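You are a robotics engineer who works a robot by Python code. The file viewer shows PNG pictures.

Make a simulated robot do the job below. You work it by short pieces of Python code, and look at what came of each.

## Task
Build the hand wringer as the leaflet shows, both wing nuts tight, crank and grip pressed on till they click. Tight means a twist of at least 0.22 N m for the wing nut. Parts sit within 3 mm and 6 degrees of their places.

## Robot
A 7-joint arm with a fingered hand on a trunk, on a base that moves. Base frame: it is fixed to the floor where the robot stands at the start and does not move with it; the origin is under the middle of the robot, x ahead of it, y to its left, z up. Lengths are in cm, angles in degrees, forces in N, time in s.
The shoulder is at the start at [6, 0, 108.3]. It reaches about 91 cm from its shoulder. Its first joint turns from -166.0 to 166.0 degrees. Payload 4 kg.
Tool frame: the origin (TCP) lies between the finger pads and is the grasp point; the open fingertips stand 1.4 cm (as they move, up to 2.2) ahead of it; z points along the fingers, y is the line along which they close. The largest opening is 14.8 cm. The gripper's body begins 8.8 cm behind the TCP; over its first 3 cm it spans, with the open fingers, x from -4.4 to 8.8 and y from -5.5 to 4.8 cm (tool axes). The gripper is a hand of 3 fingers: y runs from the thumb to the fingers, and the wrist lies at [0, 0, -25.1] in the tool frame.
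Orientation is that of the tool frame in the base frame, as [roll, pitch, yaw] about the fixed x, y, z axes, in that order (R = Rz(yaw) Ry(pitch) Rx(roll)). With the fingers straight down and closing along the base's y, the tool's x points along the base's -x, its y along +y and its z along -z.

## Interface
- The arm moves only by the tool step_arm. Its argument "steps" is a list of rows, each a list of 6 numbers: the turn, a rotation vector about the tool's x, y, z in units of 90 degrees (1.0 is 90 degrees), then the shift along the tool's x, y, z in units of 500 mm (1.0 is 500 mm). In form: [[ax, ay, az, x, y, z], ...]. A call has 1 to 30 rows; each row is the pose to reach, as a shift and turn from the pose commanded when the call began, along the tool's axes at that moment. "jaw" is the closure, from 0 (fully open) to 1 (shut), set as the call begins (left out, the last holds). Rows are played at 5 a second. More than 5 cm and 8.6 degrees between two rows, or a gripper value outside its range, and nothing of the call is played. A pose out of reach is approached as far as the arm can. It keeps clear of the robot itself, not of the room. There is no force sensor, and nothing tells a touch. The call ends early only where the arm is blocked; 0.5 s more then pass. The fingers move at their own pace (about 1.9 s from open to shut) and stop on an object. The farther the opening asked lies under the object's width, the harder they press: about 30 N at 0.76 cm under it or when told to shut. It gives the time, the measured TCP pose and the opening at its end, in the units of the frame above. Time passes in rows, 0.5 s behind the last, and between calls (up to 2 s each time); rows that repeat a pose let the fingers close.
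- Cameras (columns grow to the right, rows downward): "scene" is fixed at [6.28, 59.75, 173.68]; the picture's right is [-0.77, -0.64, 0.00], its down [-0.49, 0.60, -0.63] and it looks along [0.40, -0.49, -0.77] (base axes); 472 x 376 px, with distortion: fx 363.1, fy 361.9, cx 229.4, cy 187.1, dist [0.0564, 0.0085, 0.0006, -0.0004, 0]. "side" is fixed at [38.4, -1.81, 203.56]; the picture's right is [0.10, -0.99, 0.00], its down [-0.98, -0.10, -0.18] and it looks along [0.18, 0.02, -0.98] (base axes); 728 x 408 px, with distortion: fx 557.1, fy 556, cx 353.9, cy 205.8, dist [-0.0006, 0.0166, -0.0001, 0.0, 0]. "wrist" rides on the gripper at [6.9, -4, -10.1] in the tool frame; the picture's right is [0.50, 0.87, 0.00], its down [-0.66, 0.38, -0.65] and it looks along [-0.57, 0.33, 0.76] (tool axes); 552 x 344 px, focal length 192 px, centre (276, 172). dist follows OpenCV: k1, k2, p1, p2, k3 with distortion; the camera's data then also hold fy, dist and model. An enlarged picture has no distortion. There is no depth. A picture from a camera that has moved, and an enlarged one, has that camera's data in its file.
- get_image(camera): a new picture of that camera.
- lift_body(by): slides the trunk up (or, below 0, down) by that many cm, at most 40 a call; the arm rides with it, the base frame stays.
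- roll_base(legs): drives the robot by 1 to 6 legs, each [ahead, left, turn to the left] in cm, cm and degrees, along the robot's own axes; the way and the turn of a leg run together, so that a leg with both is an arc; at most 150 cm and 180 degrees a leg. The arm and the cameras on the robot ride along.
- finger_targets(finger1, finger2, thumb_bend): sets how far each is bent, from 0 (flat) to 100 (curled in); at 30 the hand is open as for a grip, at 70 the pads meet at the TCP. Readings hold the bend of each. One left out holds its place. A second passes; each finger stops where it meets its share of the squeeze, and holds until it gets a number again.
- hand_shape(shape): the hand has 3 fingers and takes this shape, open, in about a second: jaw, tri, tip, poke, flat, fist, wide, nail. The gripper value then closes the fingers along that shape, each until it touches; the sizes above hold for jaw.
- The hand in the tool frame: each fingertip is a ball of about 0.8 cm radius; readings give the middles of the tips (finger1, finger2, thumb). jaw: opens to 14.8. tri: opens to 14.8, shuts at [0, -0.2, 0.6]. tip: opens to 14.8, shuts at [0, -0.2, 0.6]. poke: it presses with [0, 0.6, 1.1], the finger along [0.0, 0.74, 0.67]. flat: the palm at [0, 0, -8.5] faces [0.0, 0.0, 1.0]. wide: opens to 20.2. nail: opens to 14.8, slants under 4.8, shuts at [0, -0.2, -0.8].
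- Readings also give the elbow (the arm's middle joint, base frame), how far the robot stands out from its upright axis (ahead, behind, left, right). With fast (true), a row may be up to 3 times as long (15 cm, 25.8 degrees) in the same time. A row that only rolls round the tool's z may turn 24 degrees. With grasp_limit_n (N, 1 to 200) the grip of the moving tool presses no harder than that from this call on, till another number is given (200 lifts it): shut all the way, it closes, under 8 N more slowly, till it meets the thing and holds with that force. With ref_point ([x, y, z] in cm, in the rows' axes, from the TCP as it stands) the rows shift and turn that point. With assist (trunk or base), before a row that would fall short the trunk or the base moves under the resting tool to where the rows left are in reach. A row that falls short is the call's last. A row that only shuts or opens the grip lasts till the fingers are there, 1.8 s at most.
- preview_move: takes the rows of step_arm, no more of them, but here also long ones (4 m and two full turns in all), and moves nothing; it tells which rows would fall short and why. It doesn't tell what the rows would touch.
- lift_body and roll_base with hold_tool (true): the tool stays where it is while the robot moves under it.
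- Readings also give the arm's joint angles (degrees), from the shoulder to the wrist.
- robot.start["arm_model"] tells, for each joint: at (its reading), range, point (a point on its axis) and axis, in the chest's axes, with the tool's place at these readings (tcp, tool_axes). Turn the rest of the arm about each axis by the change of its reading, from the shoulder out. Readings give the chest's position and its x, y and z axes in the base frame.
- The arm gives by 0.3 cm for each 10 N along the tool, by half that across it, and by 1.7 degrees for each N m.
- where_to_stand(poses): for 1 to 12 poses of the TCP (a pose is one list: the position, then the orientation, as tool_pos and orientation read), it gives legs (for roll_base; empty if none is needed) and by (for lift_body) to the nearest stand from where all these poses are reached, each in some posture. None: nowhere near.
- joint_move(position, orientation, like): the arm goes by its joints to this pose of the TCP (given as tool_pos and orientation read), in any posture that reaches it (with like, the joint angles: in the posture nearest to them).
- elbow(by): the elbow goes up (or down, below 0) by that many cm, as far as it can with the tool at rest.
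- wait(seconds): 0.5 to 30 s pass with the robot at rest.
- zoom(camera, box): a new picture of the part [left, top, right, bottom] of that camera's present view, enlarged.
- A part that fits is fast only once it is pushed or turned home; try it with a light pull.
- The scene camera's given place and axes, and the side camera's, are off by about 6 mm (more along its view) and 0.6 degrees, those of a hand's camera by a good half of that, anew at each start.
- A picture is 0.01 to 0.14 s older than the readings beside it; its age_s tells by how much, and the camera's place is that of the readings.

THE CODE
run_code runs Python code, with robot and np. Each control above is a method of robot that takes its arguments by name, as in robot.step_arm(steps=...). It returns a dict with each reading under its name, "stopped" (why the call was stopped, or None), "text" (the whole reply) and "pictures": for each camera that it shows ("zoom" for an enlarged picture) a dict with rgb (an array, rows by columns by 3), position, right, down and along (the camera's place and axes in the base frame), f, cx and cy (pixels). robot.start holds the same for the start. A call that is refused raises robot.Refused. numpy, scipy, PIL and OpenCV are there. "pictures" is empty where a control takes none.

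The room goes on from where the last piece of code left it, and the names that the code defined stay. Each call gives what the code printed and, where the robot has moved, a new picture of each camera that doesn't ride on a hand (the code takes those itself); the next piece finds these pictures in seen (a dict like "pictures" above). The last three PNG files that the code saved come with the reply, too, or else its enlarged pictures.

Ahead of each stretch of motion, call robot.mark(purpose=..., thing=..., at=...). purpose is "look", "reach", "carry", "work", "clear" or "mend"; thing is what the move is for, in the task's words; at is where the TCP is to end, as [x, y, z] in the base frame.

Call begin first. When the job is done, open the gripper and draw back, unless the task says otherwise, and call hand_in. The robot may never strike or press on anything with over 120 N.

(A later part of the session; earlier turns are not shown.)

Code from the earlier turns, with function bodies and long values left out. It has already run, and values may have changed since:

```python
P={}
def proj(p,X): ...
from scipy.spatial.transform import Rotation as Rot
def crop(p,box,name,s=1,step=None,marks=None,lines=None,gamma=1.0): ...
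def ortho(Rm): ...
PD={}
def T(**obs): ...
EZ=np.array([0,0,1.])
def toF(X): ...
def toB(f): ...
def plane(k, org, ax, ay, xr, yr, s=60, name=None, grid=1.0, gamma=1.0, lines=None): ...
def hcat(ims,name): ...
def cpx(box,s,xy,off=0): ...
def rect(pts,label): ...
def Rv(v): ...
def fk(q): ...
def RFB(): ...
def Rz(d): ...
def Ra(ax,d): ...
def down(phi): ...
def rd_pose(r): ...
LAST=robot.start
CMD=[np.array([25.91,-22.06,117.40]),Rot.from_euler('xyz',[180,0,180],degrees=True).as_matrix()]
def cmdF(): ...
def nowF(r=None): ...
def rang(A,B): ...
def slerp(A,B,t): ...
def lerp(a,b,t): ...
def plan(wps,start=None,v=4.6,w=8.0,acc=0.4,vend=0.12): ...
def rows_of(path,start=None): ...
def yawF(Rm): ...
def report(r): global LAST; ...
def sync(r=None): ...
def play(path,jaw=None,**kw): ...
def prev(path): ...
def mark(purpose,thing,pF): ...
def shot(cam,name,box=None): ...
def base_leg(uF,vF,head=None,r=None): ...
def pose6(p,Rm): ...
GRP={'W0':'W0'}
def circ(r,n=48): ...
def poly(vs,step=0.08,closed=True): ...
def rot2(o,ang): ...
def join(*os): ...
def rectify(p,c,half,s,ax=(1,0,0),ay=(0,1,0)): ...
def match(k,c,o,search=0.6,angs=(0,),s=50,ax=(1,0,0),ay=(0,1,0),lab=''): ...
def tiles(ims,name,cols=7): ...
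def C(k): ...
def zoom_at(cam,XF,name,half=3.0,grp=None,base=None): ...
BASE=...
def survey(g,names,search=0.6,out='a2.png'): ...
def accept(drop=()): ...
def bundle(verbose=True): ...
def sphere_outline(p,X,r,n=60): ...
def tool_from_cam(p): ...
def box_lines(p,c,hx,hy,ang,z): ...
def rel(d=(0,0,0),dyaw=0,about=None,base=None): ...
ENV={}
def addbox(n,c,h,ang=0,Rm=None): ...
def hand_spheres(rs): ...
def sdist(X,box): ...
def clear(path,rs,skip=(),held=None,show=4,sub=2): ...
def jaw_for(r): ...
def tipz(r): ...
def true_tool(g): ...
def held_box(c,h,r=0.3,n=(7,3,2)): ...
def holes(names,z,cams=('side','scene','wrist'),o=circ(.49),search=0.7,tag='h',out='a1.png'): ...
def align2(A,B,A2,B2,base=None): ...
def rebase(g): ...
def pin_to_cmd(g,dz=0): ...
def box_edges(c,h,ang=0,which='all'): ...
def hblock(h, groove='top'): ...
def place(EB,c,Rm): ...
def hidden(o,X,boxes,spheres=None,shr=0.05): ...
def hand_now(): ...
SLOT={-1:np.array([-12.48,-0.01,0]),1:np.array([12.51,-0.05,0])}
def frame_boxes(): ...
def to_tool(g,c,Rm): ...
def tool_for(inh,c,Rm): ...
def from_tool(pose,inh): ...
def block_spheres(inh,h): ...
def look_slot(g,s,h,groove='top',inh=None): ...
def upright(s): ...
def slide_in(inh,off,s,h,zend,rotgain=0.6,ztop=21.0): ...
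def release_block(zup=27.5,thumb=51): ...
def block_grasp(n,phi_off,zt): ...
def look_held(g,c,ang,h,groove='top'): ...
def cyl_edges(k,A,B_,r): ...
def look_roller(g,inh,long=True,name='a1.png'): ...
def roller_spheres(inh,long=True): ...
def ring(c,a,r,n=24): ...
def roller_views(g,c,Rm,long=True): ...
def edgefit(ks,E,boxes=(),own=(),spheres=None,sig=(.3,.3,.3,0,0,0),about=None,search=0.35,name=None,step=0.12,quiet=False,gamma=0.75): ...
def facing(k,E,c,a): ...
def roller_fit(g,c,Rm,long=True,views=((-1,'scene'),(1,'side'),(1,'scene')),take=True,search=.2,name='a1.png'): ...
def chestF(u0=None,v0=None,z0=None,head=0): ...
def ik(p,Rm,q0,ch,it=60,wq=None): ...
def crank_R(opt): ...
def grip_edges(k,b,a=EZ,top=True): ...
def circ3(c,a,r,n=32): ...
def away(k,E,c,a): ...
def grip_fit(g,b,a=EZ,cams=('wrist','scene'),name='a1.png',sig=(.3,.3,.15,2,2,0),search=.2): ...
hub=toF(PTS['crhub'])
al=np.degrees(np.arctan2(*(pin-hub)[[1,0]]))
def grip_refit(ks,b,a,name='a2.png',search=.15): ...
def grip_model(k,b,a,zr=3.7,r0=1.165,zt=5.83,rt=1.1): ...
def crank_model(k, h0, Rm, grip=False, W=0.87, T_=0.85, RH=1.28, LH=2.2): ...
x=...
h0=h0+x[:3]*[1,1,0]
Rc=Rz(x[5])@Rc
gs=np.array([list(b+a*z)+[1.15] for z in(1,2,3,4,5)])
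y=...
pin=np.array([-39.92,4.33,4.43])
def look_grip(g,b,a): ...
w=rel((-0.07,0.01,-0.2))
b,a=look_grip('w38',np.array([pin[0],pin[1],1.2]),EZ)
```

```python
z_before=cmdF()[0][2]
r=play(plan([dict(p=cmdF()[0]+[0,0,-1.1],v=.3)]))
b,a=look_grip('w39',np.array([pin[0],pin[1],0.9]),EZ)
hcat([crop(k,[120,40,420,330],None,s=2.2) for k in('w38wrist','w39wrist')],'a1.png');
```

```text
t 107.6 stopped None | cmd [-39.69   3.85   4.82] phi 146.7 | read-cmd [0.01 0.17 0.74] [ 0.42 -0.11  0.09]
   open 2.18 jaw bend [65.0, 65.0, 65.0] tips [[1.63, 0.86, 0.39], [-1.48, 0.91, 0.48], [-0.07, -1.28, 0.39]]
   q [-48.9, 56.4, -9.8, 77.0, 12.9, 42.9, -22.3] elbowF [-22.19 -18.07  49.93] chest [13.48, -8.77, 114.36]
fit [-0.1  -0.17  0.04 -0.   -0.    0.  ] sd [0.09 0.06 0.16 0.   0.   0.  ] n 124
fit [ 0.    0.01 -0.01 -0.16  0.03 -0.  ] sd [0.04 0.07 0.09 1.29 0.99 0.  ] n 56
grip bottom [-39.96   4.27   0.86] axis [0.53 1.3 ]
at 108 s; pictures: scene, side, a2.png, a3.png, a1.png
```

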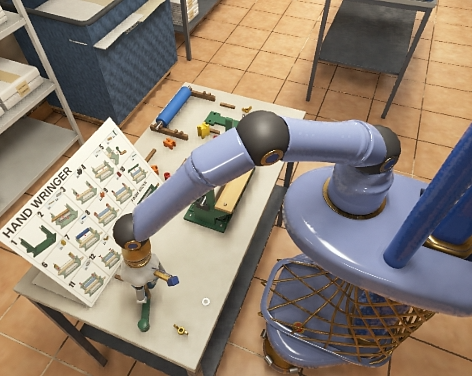

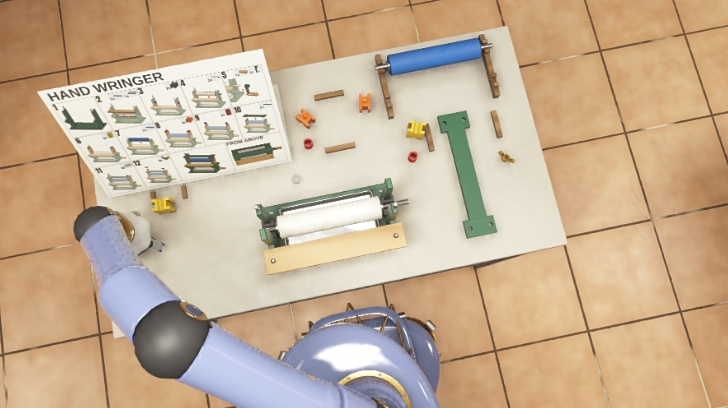

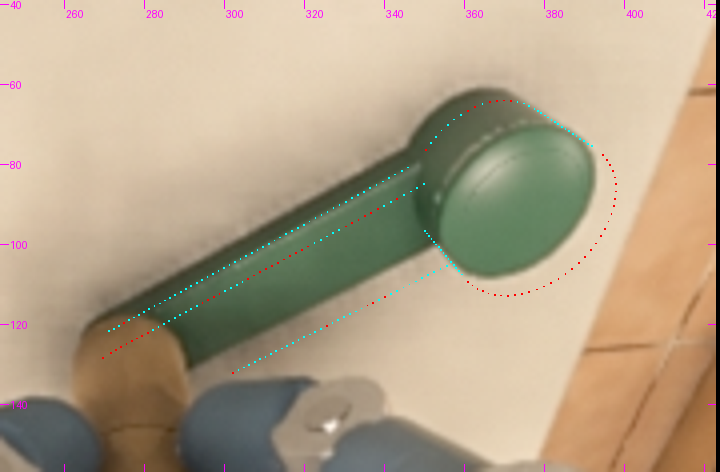

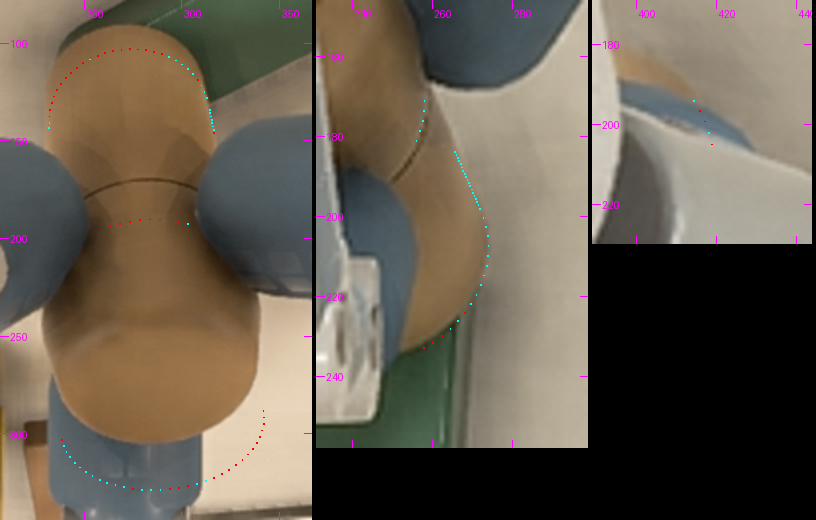

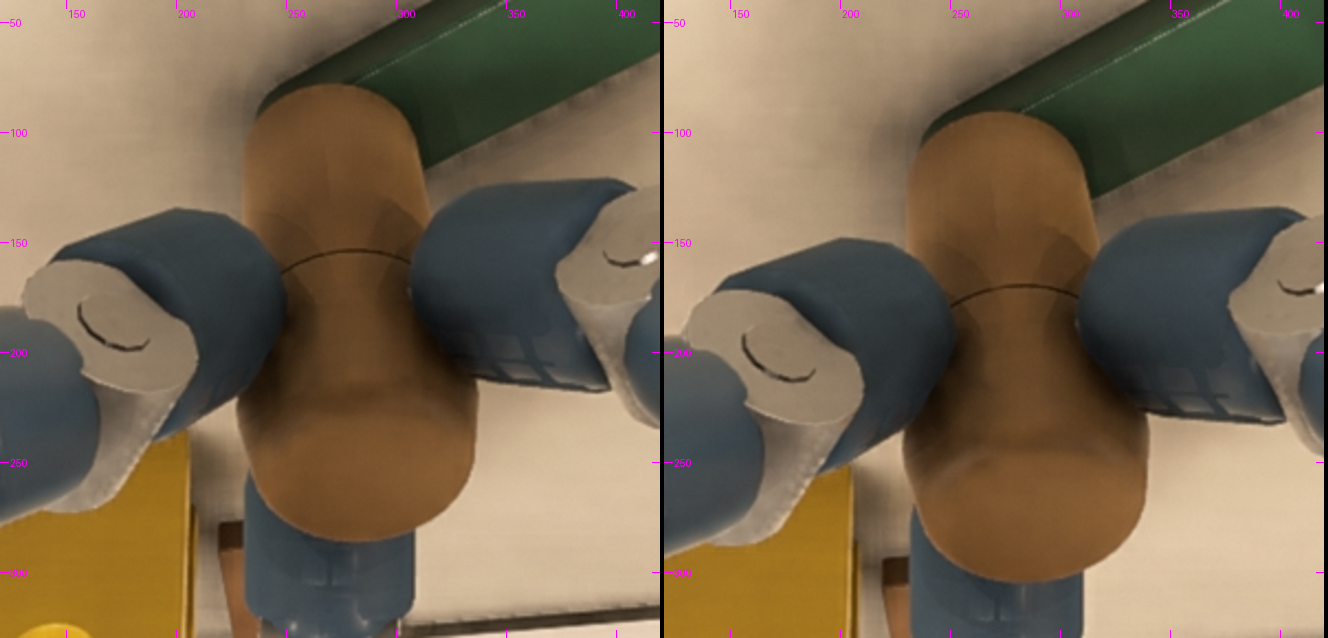

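```python
o=toF(C('w38scene')['position']); d=pin-o; d[2]=0; d/=np.linalg.norm(d); rt=np.cross(d,EZ)
hcat([plane(k,[pin[0]-d[0]*1.165,pin[1]-d[1]*1.165,0],rt,EZ,(-2,2.2),(-1,8),s=80,grid=.5) for k in('w37scene','w38scene','w39scene')],'a1.png')
for g in('w38','w39'):
    for cam in('scene',):
        k=g+cam; bb=np.array([pin[0],pin[1],.9]); print(g,edgefit([k],facing(k,circ3(bb+EZ*3.65,EZ,1.165),bb,EZ),spheres=hand_now()*[1,1,1,.8],sig=(0,0,.3,0,0,0),search=.15,quiet=True,step=.05)[2].round(3),edgefit([k],facing(k,circ3(bb,EZ,1.165),bb,EZ),spheres=hand_now()*[1,1,1,.8],sig=(0,0,.3,0,0,0),search=.15,quiet=True,step=.05)[2].round(3))
```

```text
w38 -0.099 0.033
w39 0.079 -0.021
at 108 s; pictures: a1.png
```

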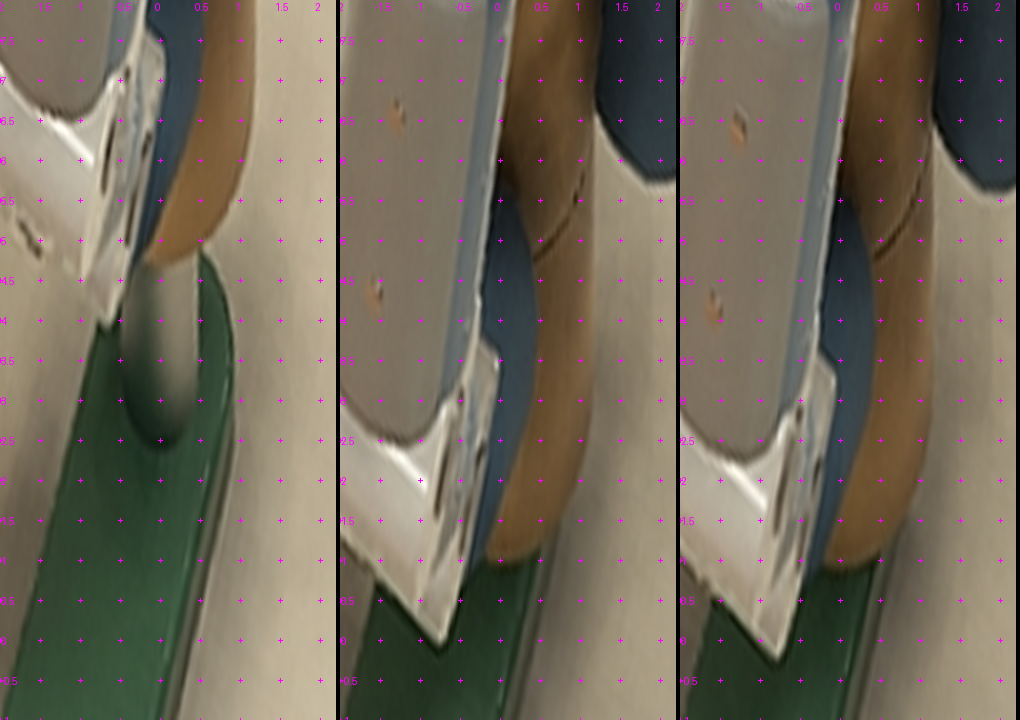

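```python
p0=cmdF()[0]
r=play(plan([dict(p=p0+[0,0,-0.55],v=.3)]))
zoom_at('scene',[pin[0],pin[1],3.4],'c40',half=4.5,base=BASE['scene'])
r=play(plan([dict(p=p0+[0,0,1.9],v=.7)]))
shot('wrist','w41'); GRP['w41']='w41'
zoom_at('wrist',h0+Rc[:,0]*4+[0,0,1.5],'w41z',half=5.5,grp='w41',base=P['w41']); zoom_at('scene',h0+Rc[:,0]*4+[0,0,2],'c41',half=7,base=BASE['scene'])
ks=['w41z','c41']; x=edgefit(ks,{k:crank_model(k,h0+[0,0,.8],Rc,grip=True) for k in ks},spheres=hand_now(),sig=(.3,.3,.5,4,4,2),about=pin*[1,1,0]+[0,0,1],search=.25,name='a1.png')
hcat([plane(k,[pin[0]-d[0]*1.165,pin[1]-d[1]*1.165,0],rt,EZ,(-2,2.2),(-1,8),s=70,grid=.5) for k in('w39scene','c40','c41')],'a2.png');
```

```text
t 108.3 stopped None | cmd [-39.69   3.85   4.27] phi 146.7 | read-cmd [0.08 0.17 1.23] [ 0.58  0.14 -0.  ]
   open 2.41 jaw bend [65.0, 65.0, 65.0] tips [[1.63, 0.86, 0.39], [-1.66, 0.87, 0.4], [-0.01, -1.22, 0.34]]
   q [-48.8, 56.5, -9.7, 77.2, 12.9, 42.4, -22.4] elbowF [-22.05 -17.84  49.44] chest [13.46, -8.81, 114.35]
t 109.5 stopped None | cmd [-39.69   3.85   6.72] phi 146.7 | read-cmd [ 0.09  0.23 -0.25] [-0.03 -0.42  0.09]
   open 2.35 jaw bend [65.0, 65.0, 65.0] tips [[1.63, 0.86, 0.39], [-1.57, 0.81, 0.4], [-0.01, -1.22, 0.34]]
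   q [-49.0, 55.2, -9.8, 77.2, 12.4, 44.2, -22.0] elbowF [-21.96 -18.19  50.14] chest [13.59, -8.51, 114.22]
fit [ 0.08 -0.06  0.25 -1.24 -1.46 -1.37] sd [0.03 0.03 0.09 0.79 0.84 0.35] n 340
at 110 s; pictures: scene, side, a1.png, a2.png
```

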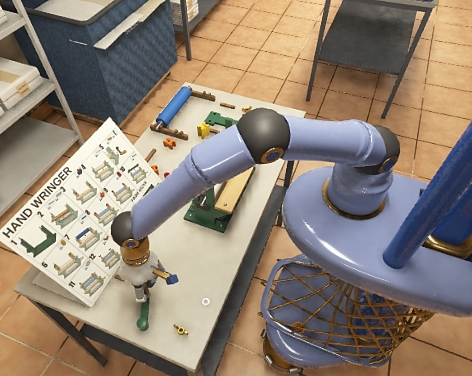

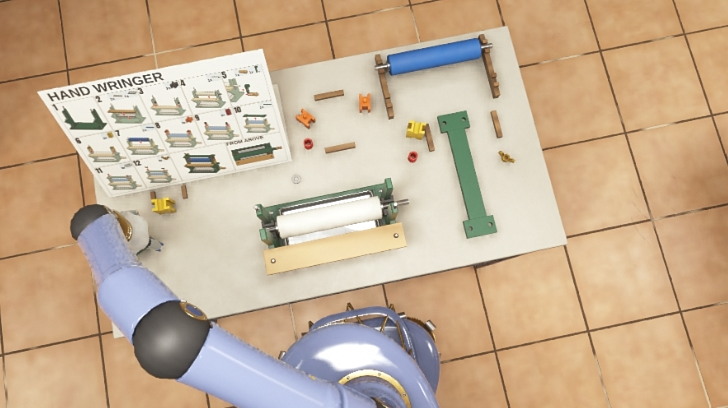

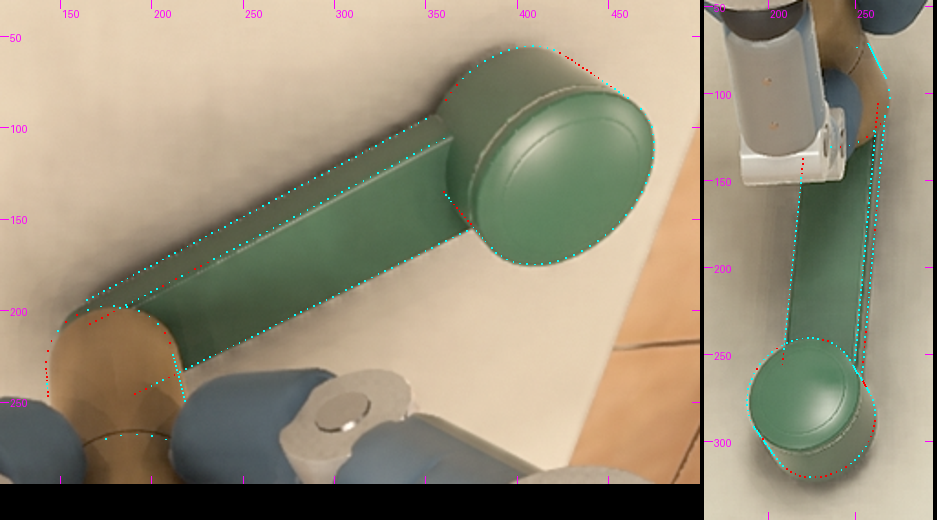

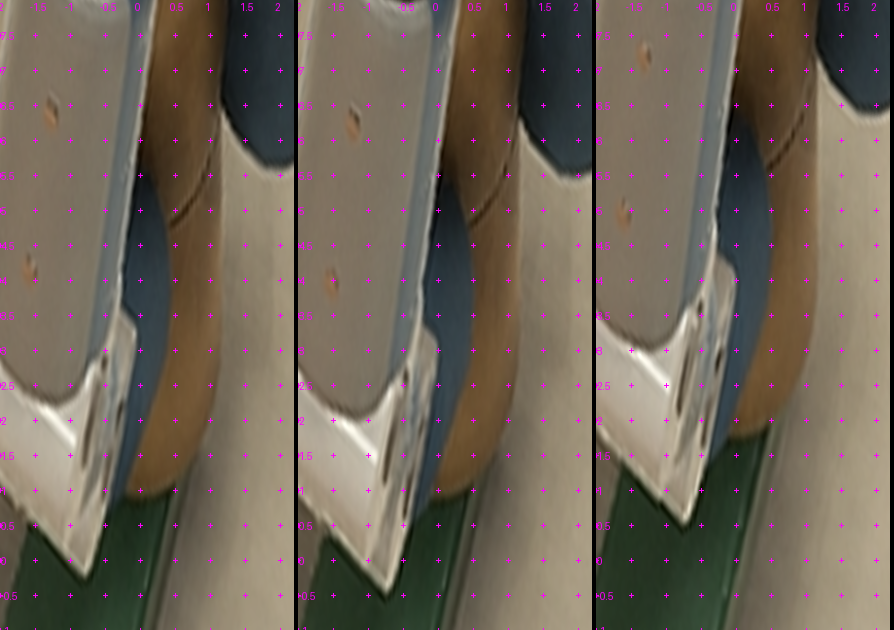

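```python
p0,R0=cmdF()
r=play(plan([dict(p=p0+[0,0,-1.0],v=.6)]))
addbox('crpin',[pin[0],pin[1],3.4],[.95,.95,3.3])
addbox('crank',[-43.3,2.6,.43],[4.6,.87,.43],26.5); addbox('hub',[h0[0],h0[1],1.15],[1.05,1.05,1.15])
Rg=down(146.3); pg=h0+[0,0,2.0]; p0,R0=cmdF()
mark('reach','crank',pg)
path=plan([dict(p=pg+[0,0,3.2],R=Rg,v=2)]); clear(path,3.8); clear([(pg,Rg)],3.8); prev(path+[(pg,Rg)])
r=play([cmdF()]*3+path,jaw=jaw_for(3.8))
def look_crank(g,h,Rm,cams=('wrist','scene'),sig=(.3,.3,.1,1,1,2),search=.2,name='a1.png',pin_=True,boxes=()):
    shot('wrist',g); GRP[g]=g
    if pin_: pin_to_cmd(g)
    for cam in cams: zoom_at(cam,h+Rm@[3.5,0,2],g+cam,half=6.5,grp=g if cam=='wrist' else None,base=P[g] if cam=='wrist' else BASE[cam])
    out={}
    for cam in cams:
        k=g+cam; hh,RR=h,Rm
        for rep in range(2):
            x=edgefit([k],crank_model(k,hh,RR,grip=True),boxes=boxes,spheres=hand_now(),sig=sig,about=hh,search=search if rep==0 else .08,name=None,quiet=True); hh=hh+x[:3]; RR=Rv(np.radians(x[3:]))@RR
        out[cam]=(hh,RR); print(cam,hh,'rot',Rot.from_matrix(RR@Rm.T).as_rotvec()*57.3)
    hcat([crop(g+cam,[0,0,*P[g+cam]['rgb'].shape[1::-1]],None,s=1.4 if cam!='side' else 1,lines=[proj(C(g+cam),toB(np.array(e))) for e in crank_model(g+cam,*out[cam],grip=True)],gamma=.8) for cam in cams],name)
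    return out
o=look_crank('w42',h0,Rc)
```

```text
t 110.3 stopped None | cmd [-39.69   3.85   5.72] phi 146.7 | read-cmd [-0.02  0.23 -0.23] [-0.11 -0.36  0.09]
   open 2.35 jaw bend [65.0, 65.0, 65.0] tips [[1.63, 0.86, 0.39], [-1.57, 0.81, 0.4], [-0.01, -1.22, 0.34]]
   q [-48.8, 56.3, -9.6, 77.0, 12.5, 43.4, -22.0] elbowF [-22.12 -18.09  49.93] chest [13.59, -8.52, 114.23]
clear: [('crpin', (0.73, 'f2', 0)), ('hub', (1.72, 'f1', 2)), ('crank', (3.17, 'f1', 2)), ('yel1', (3.39, 'f2', 0))] | max wrist dist 61.1
clear: [('table', (0.58, 'f1', 0)), ('hub', (1.49, 'th', 0)), ('crank', (1.62, 'th', 0)), ('nutA', (3.87, 'th', 0))] | max wrist dist 61.3
6 rows; every row is in reach
fingertips at the last pose, as now bent (base frame): [[41.5, 50.9, 81.6], [44.6, 49.9, 81.5], [42.4, 48.3, 81.7]]
t 113.3 stopped None | cmd [-46.74   0.94   5.2 ] phi 146.3 | read-cmd [ 0.03  0.3  -0.27] [ 0.17 -0.11 -0.14]
   open 5.88 jaw bend [54.0, 54.0, 54.0] tips [[3.35, 1.89, 0.59], [-3.19, 1.91, 0.56], [0.01, -3.7, 0.64]]
   q [-55.1, 65.5, -10.6, 58.4, 11.2, 57.0, -11.9] elbowF [-26.1  -19.19  44.8 ] chest [13.59, -8.52, 114.23]
wrist [-46.93   1.01   0.1 ] rot [ 0.13 -0.19 -0.66]
scene [-46.83   0.99   0.  ] rot [-0.36 -0.27 -0.67]
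at 113 s; pictures: scene, side, a1.png
```

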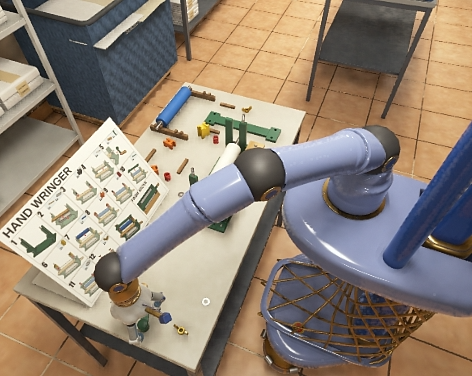

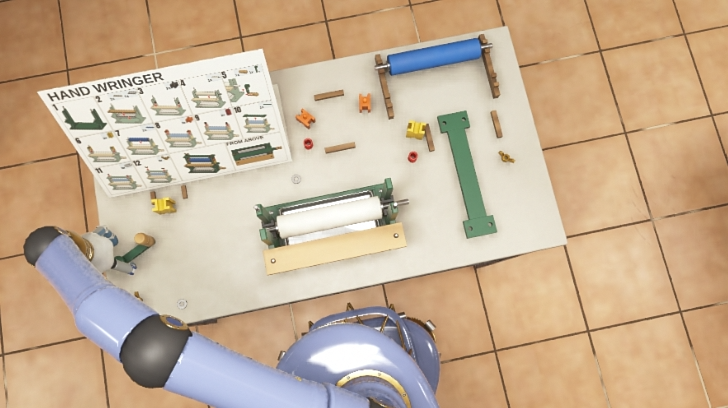

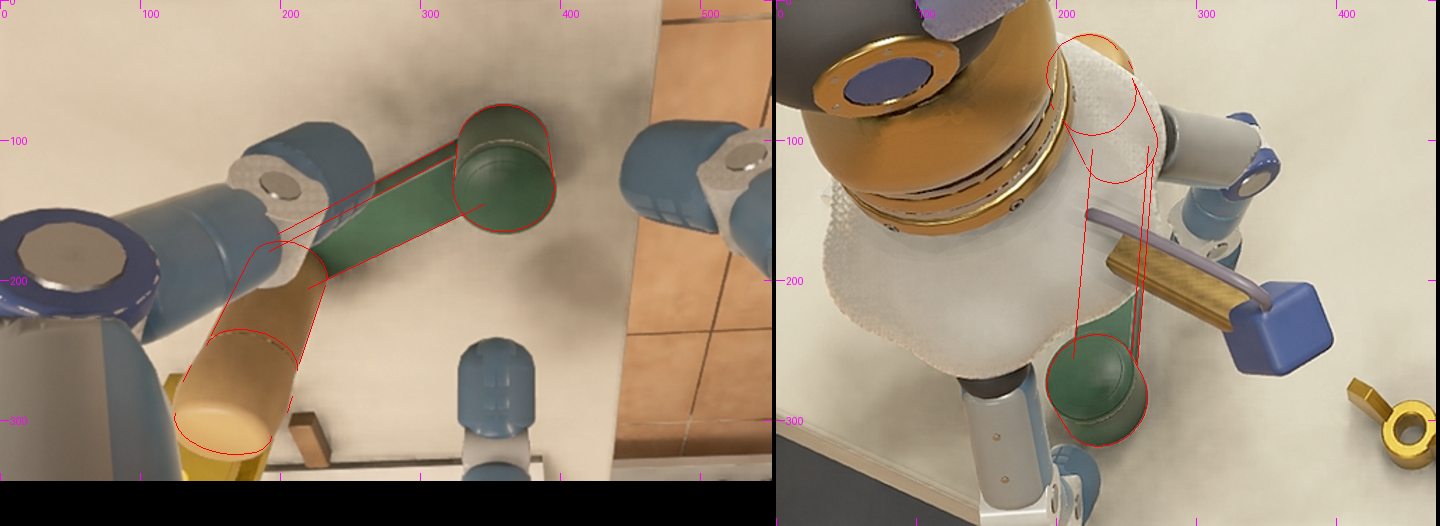

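```python
hc,Rc=o['wrist'][0],Rz(-0.66)@Rc
Rg=down(145.8); pg=np.array([hc[0],hc[1],hc[2]+1.95])-Rg[:,1]*0.15
r=play(plan([dict(p=pg,R=Rg,v=1.2)]))
r=play([cmdF()],jaw=1.0,grasp_limit_n=30)
o=look_crank('w43',hc,Rc,sig=(.3,.3,.1,2,2,3))
INH=to_tool('w43',*o['wrist']); print(INH)
```

```text
t 114.3 stopped None | cmd [-46.8    0.93   2.05] phi 145.8 | read-cmd [ 0.05  0.1  -0.1 ] [ 0.05 -0.28 -0.14]
   open 5.88 jaw bend [54.0, 54.0, 54.0] tips [[3.35, 1.89, 0.59], [-3.19, 1.91, 0.56], [0.01, -3.7, 0.64]]
   q [-54.8, 69.3, -10.2, 56.6, 11.4, 55.1, -11.3] elbowF [-26.49 -18.77  42.52] chest [13.59, -8.51, 114.23]
t 116.2 stopped None | cmd [-46.8    0.93   2.05] phi 145.8 | read-cmd [ 0.07  0.1  -0.11] [ 0.11 -0.2  -0.14]
   open 2.2 jaw bend [65.0, 64.0, 65.0] tips [[1.52, 0.94, 0.45], [-1.71, 0.98, 0.48], [-0.01, -1.61, 0.54]]
   q [-54.8, 69.3, -10.2, 56.7, 11.4, 54.9, -11.3] elbowF [-26.32 -18.9   42.66] chest [13.59, -8.51, 114.23]
wrist [-46.88   1.21   0.11] rot [-0.09  0.02 -0.  ]
scene [-46.75   1.16   0.11] rot [-0.    0.23 -0.97]
(array([-0.18,  0.23,  1.94]), array([[-0.87, -0.5 , -0.  ],
       [-0.5 ,  0.87, -0.  ],
       [ 0.  ,  0.  , -1.  ]]))
at 116 s; pictures: scene, side, a1.png
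```

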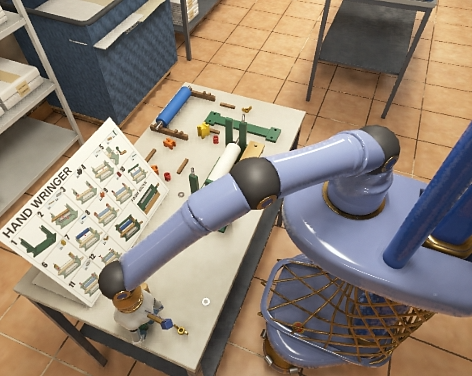

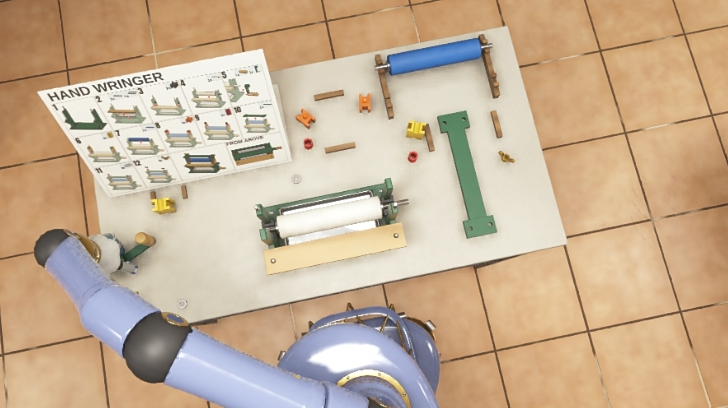

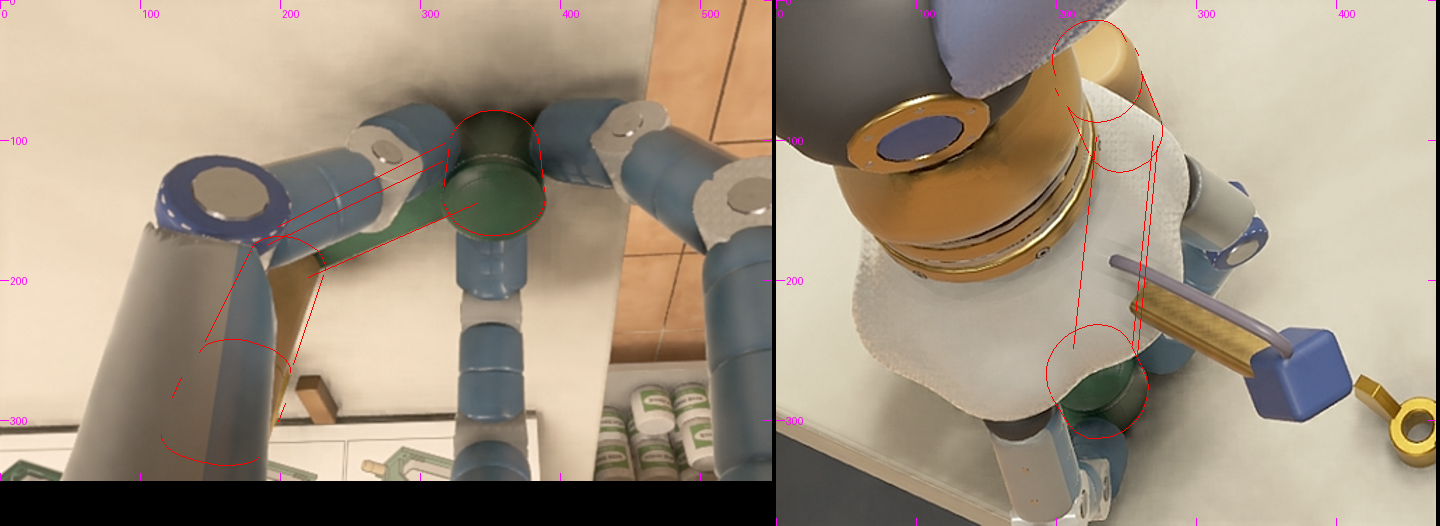

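```python
for n in('crank','hub','crpin'): ENV.pop(n)
def crank_spheres(inh):
    L_=[[0,0,1.1,1.3]]+[[x,0,.43,.8] for x in np.linspace(1.5,7.6,6)]+[[7.62,0,z,1.25] for z in(1.9,3.1,4.3,5.5)]
    return np.array([list(inh[0]+inh[1]@np.array(s[:3]))+[s[3]] for s in L_])
RK=np.array([[0,0,-1.],[0,1,0],[1,0,0]]).T; print(np.linalg.det(RK))
SH=np.array([16.75,-0.17,10.83]); ph,Rh=tool_for(INH,SH+[1.3,0,0],RK); print(ph,Rh)
mark('carry','crank',ph-[3.3,0,0])
p0,R0=cmdF()
path=plan([dict(p=p0+[0,0,3],b=1.5,v=1.5),dict(p=[-40,0,22],b=6,v=3.5),dict(p=[-24,-2,33],R=down(125),v=3.5)],acc=.3)
clear(path[2:],1.8,held=crank_spheres(INH))
r=play(path)
before=np.array(LAST['chest position']); leg=base_leg(12,-43.5); leg[2]=0.0; print(leg)
r=robot.roll_base(legs=[leg]); print(r['stopped'],toF(r['chest position']),r['chest axes'])
def shift_cmd(r0,r1):
    A0,A1=ortho(np.array(r0['chest axes']).T),ortho(np.array(r1['chest axes']).T); Rr=A1@A0.T
    CMD[0]=np.array(r1['chest position'])+Rr@(CMD[0]-r0['chest position']); CMD[1]=Rr@CMD[1]
shift_cmd(LAST,r); report(r)
path=plan([dict(p=[12,-1,35],R=slerp(cmdF()[1],Rh,.55),b=7),dict(p=ph+[4.5,0,20],R=Rh,b=5),dict(p=ph+[3,0,0.5],b=2,v=3.5),dict(p=ph,v=1.2)],acc=.3)
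clear(path,1.8,held=crank_spheres(INH),show=6); prev(path+[(ph-[4.5,0,0],Rh)]);
```

```text
1.0
[19.99 -0.46 10.88] [[-0.   -0.   -1.  ]
 [-0.5   0.87  0.  ]
 [ 0.87  0.5  -0.  ]]
clear: [('yel1', (5.4, 'held', 0)), ('table', (5.88, 'held', 0)), ('nutA', (7.14, 'th', 0)), ('studL', (7.81, 'held', 9))] | max wrist dist 59.9
t 119.4 stopped None | cmd [-24.  -2.  33.] phi 125.0 | read-cmd [ 0.02  0.35 -0.15] [ 0.25  0.17 -0.14]
   open 2.12 jaw bend [67.0, 64.0, 65.0] tips [[1.31, 0.85, 0.35], [-1.69, 0.96, 0.53], [-0.07, -1.41, 0.45]]
   q [-52.3, 15.6, -23.0, 95.6, 6.5, 70.0, -7.2] elbowF [ -8.84 -29.72  65.59] chest [13.59, -8.53, 114.2]
[0.9, -12.1, 0.0]
None [ 11.89 -43.44  34.07] [[0.9543, 0.299, -0.0001], [-0.299, 0.9543, -0.0001], [0.0001, 0.0001, 1.0]]
t 121.3 stopped None | cmd [-11.99  -1.1   33.13] phi 125.0 | read-cmd [ 0.05  0.18 -0.26] [-0.02 -0.14 -0.03]
   open 2.13 jaw bend [67.0, 64.0, 65.0] tips [[1.31, 0.85, 0.35], [-1.69, 0.96, 0.53], [-0.07, -1.41, 0.45]]
   q [-52.4, 15.7, -23.0, 95.5, 6.3, 70.1, -7.1] elbowF [  3.22 -29.2   65.73] chest [18.08, -19.69, 114.33]
clear: [('shaft', (1.05, 'held', 19)), ('table', (1.96, 'held', 19)), ('bar', (2.88, 'held', 17)), ('studR', (3.63, 'held', 6)), ('plate', (3.85, 'held', 19)), ('blkR', (3.91, 'held', 19))] | max wrist dist 56.0
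21 rows; every row is in reach
fingertips at the last pose, as now bent (base frame): [[60.1, -9.8, 92.4], [61.6, -9.3, 89.9], [58.9, -10.1, 90.2]]
at 121 s; pictures: scene, side
```

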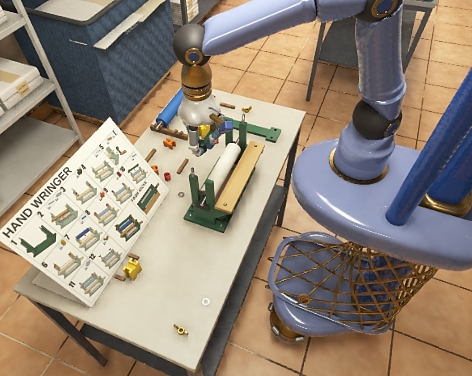

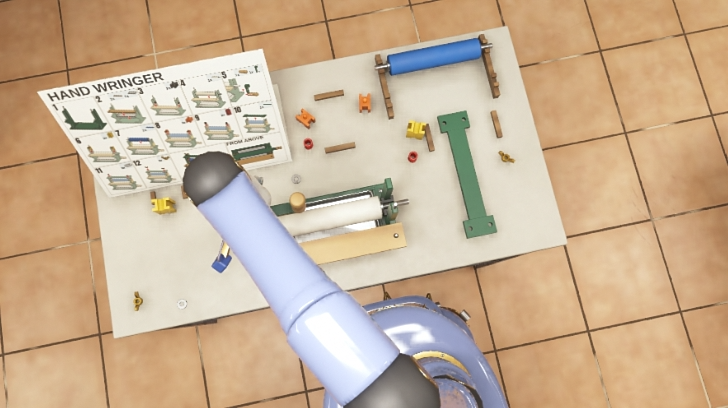

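```python
CMD[0]=CMD[0]+RFB()@np.array([0.05,0.15,-0.15])
hc,RR=from_tool(cmdF(),INH)
o=look_crank('w44',hc,RR,cams=('wrist','scene','side'),sig=(.3,.3,.3,5,5,4),search=.3)
```

```text
wrist [-11.87  -0.55  31.39] rot [-0.74  0.41 -0.01]
scene [-11.88  -0.63  31.09] rot [ 0.33  1.51 -4.14]
side [-12.07  -0.76  31.06] rot [ 1.71  3.44 -1.66]
at 121 s; pictures: none, as the robot has not moved
```

```python
ks=['w44wrist','w44scene','w44side']; hh,RR2=hc,RR
for rep in range(3):
    x=edgefit(ks,{k:crank_model(k,hh,RR2,grip=True) for k in ks},spheres=hand_now(),sig=(.3,.3,.3,5,5,4),about=hh,search=[.3,.15,.08][rep],name='a2.png' if rep==2 else None,quiet=True); hh=hh+x[:3]; RR2=Rv(np.radians(x[3:]))@RR2
print(hh-hc,Rot.from_matrix(RR2@RR.T).as_rotvec()*57.3)
```

```text
[0.03 0.08 0.09] [ 0.56  1.88 -4.38]
at 121 s; pictures: a2.png
```

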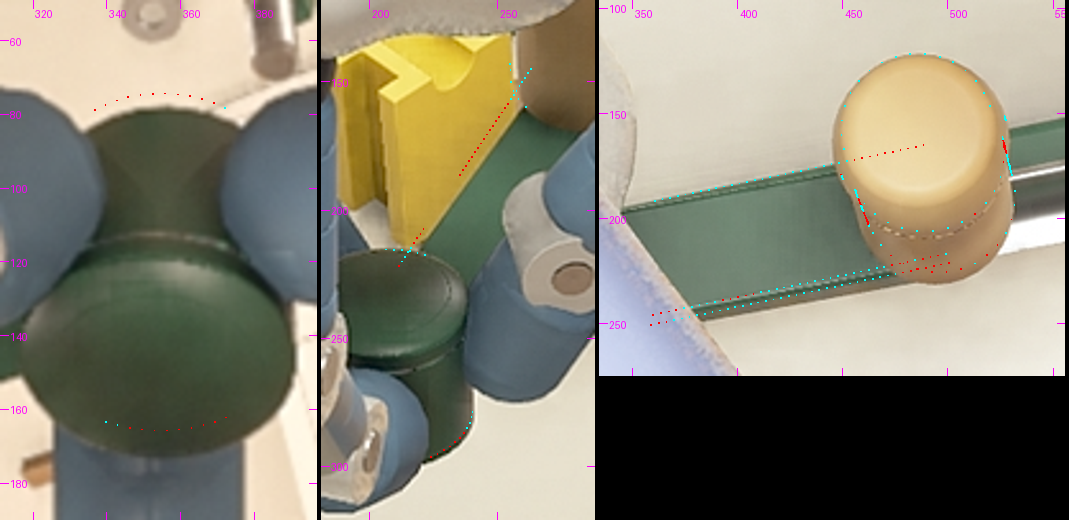

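```python
INH=to_tool('w44',hh,RR2); ph,Rh=tool_for(INH,SH+[1.6,0,0],RK)
path=plan([dict(p=[12,-1,35],R=slerp(cmdF()[1],Rh,.55),b=7),dict(p=ph+[4.5,0,20],R=Rh,b=5),dict(p=ph+[3,0,0.5],b=2,v=3.5),dict(p=ph,v=1.2)],acc=.3)
clear(path,1.8,held=crank_spheres(INH),show=3)
r=play(path)
hc,RR=from_tool(cmdF(),INH); g='w45'; shot('wrist',g); GRP[g]=g; pin_to_cmd(g)
zoom_at('wrist',hc+[0,0,-2],g+'wrist',half=6,grp=g,base=P[g]); zoom_at('scene',hc+[1,0,-3],g+'scene',half=7,base=BASE['scene']); zoom_at('side',hc+[1,0,-2],g+'side',half=4,base=BASE['side'])
for i,cam in enumerate(('wrist','scene','side')):
    k=g+cam; crop(k,[0,0,*P[k]['rgb'].shape[1::-1]],'a%d.png'%(i+1),s=2,lines=[proj(C(k),toB(np.array(e))) for e in crank_model(k,hc,RR,grip=True)+cyl_edges(k,SH-[2.8,0,0],SH,.6)],gamma=.8)
```

```text
clear: [('shaft', (1.35, 'held', 19)), ('table', (1.96, 'held', 19)), ('bar', (2.67, 'held', 17))] | max wrist dist 55.8
t 125.8 stopped None | cmd [20.2  -0.52 10.96] phi 92.0 | read-cmd [ 0.11 -0.23 -0.05] [ 0.06 -0.1  -0.24]
   open 2.1 jaw bend [67.0, 64.0, 65.0] tips [[1.31, 0.85, 0.35], [-1.69, 0.96, 0.53], [-0.07, -1.41, 0.45]]
   q [48.8, 73.9, 9.9, 82.6, 42.6, 98.6, -101.4] elbowF [ 36.66 -14.88  39.52] chest [18.04, -19.95, 114.07]
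at 126 s; pictures: scene, side, a1.png, a2.png, a3.png
```

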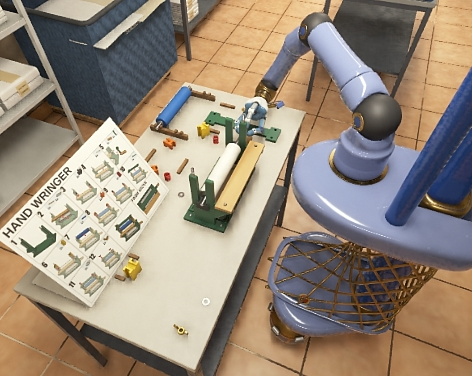

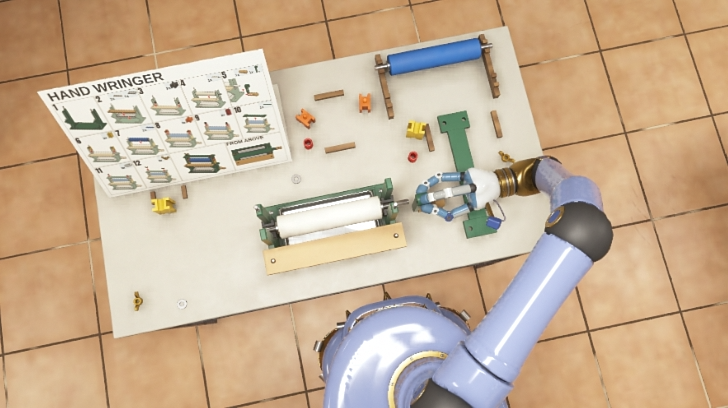

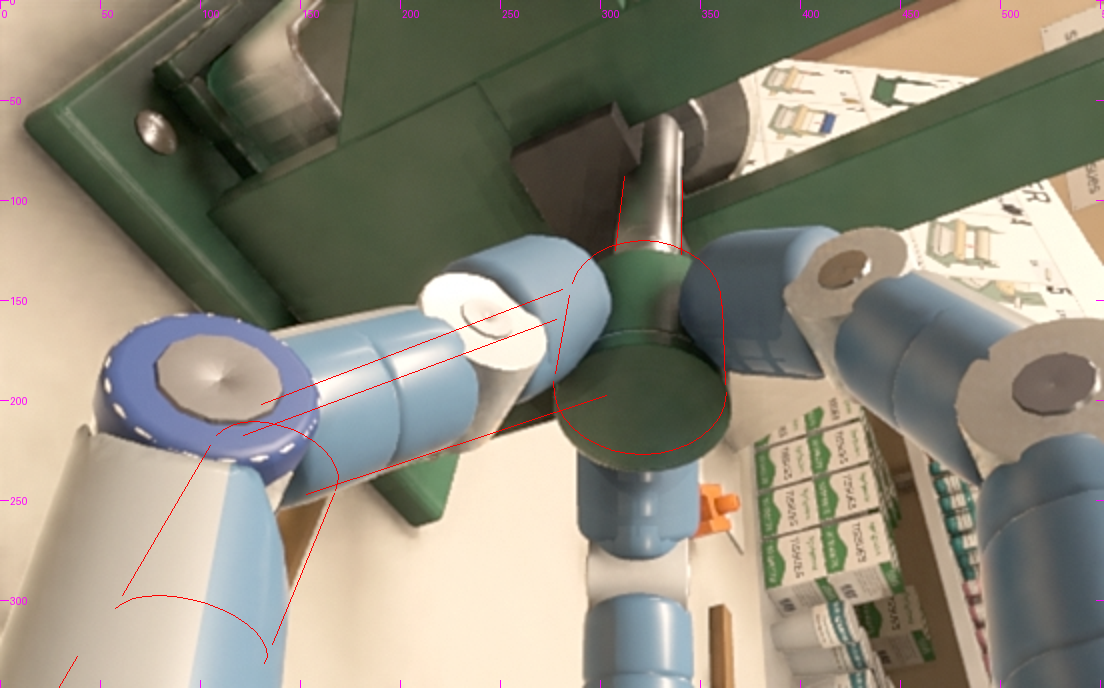

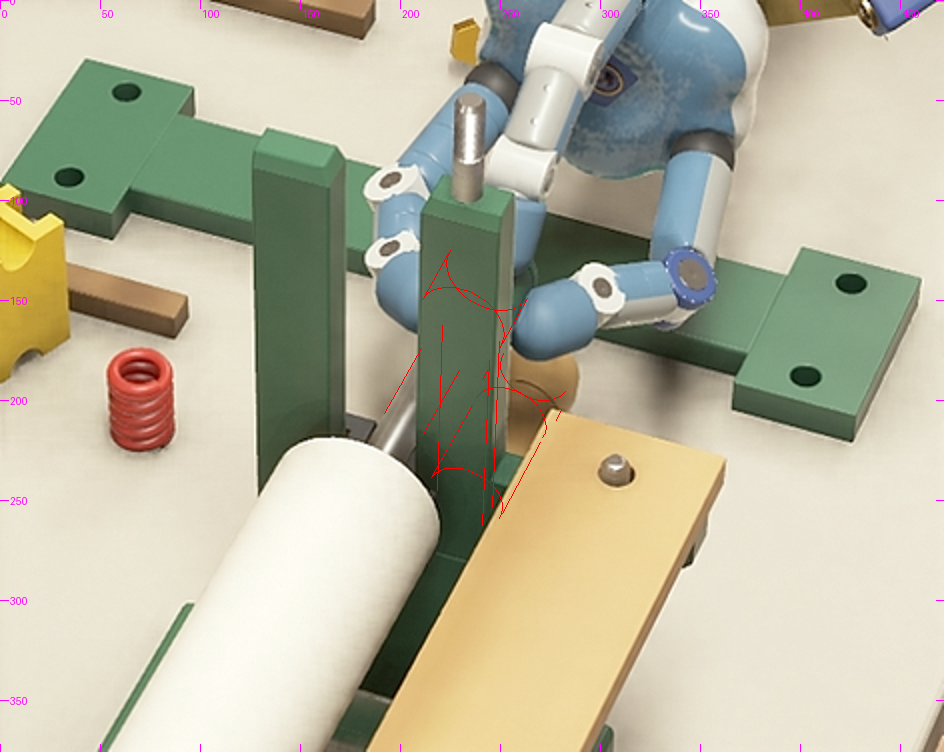

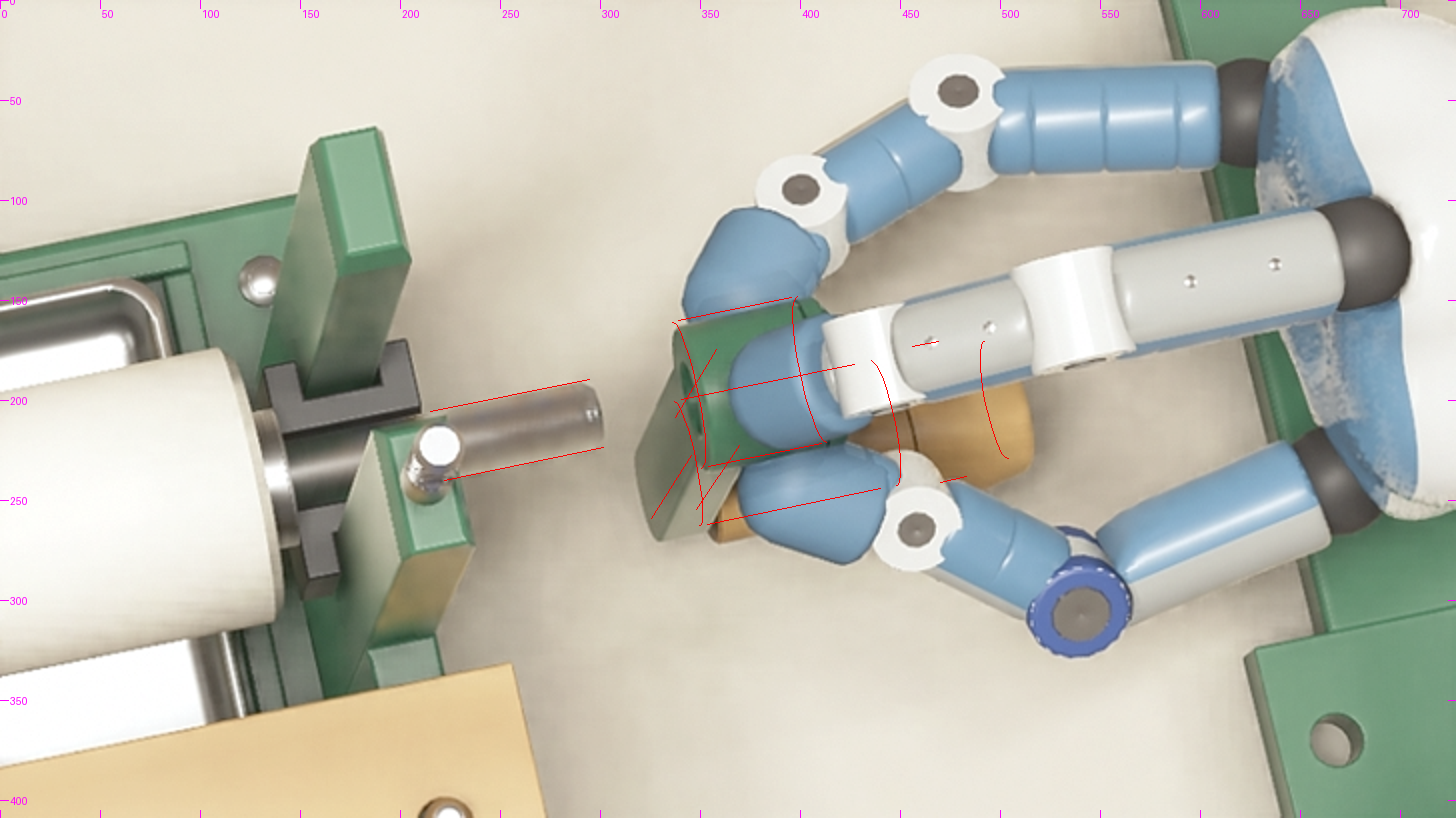

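```python
def crank_model2(k,h0,Rm,W=.87,T_=.85,RH=1.28,LH=2.3):
    f=lambda *v:h0+Rm@np.array(v,float); a=Rm[:,2]; o=Rm.T@(toF(C(k)['position'])-h0); E=[]
    for s in(-1,1):
        if o[2]>T_ or s*o[1]>W: E.append((f(1.5,s*W,T_),f(7.6,s*W,T_)))
        if o[2]<0 or s*o[1]>W: E.append((f(1.5,s*W,0),f(7.6,s*W,0)))
    E+=cyl_edges(k,f(0,0,.1),f(0,0,LH-.2),RH)+[e for e in facing(k,circ3(h0,a,RH),h0,a) if (e[0]-h0)@Rm[:,0]<.8]
    g0=f(7.62,0,T_+.02)
    if o[2]>0: E+=away(k,circ3(f(0,0,LH),a,RH-.02),h0,a)+grip_model(k,g0,a)
    else: E+=circ3(h0,a,.64,16)+cyl_edges(k,g0+a*.15,g0+a*3.4,1.165)+facing(k,circ3(g0+a*3.68,a,1.165),g0,a)+facing(k,circ3(g0+a*5.8,a,1.1),g0,a)
    return E
def register(g,ks,s=1,name='a1.png',extra=(),search=.25):
    E={k:upright(s)+box_edges([12.46*s,SLOT[s][1],4.85],[.6,3.37,3.65],which='vert')+list(extra(k) if callable(extra) else extra) for k in ks}
    y=edgefit(ks,E,own=frame_boxes()+[ENV[n] for n in ENV if n in('blkL','blkR')],spheres=hand_now(),sig=(.3,.3,.3,0,0,0),search=search,name=name); PD[g][:3]-=RFB()@y[:3]
    print('true tool - cmd',true_tool(g)[0]-cmdF()[0])
# the shaft as seen by the side camera
x=edgefit(['w45side'],cyl_edges('w45side',SH-[2.7,0,0],SH-[.3,0,0],.6)+facing('w45side',circ3(SH-[.05,0,0],[1,0,0],.5),SH,np.array([1,0,0.])),sig=(.2,.2,0,0,0,0),search=.1); SH=SH+x[:3]; print(SH)
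zoom_at('wrist',[13,0,9],'w45f',half=7,grp='w45',base=P['w45'])
register('w45',['w45f'],extra=lambda k:cyl_edges(k,SH-[2.7,0,0],SH-[.3,0,0],.6))
def crank_fit(g,hh,RR2,name='a2.png',cams=('wrist','scene','side')):
    ks=[g+c for c in cams]; pt,Rt=true_tool(g); t=np.array(LAST['fingertips']); S,_=hand_spheres(np.hypot(t[:,0],t[:,1])); hs=np.c_[pt+S[:,:3]@Rt.T,S[:,3]*.8]
    for rep in range(4):
        x=edgefit(ks,{k:crank_model2(k,hh,RR2) for k in ks},boxes=frame_boxes(),spheres=hs,sig=(.3,.3,.3,5,5,5),about=hh,search=[.25,.15,.1,.07][rep],name=name if rep==3 else None,quiet=rep<3,step=.08); hh=hh+x[:3]; RR2=Rv(np.radians(x[3:]))@RR2
    print('hub face - shaft end',hh-SH,'rot',Rot.from_matrix(RR2@RK.T).as_rotvec()*57.3); return hh,RR2
hh,RR2=crank_fit('w45',hc+[.1,-.1,0],Ra([0,1,0],-2)@RR)
```

```text
fit [ 0.06 -0.01  0.   -0.    0.    0.  ] sd [0.05 0.03 0.   0.   0.   0.  ] n 44
[16.81 -0.18 10.83]
fit [ 0.22  0.14 -0.1   0.   -0.   -0.  ] sd [0.07 0.03 0.04 0.   0.   0.  ] n 349
true tool - cmd [-0.22 -0.14  0.1 ]
fit [-0.    0.    0.01 -0.23  0.12 -0.03] sd [0.02 0.02 0.05 0.35 0.3  0.57] n 365
hub face - shaft end [ 1.58 -0.12  0.16] rot [-2.   -0.7   1.38]
at 126 s; pictures: a1.png, a2.png
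```

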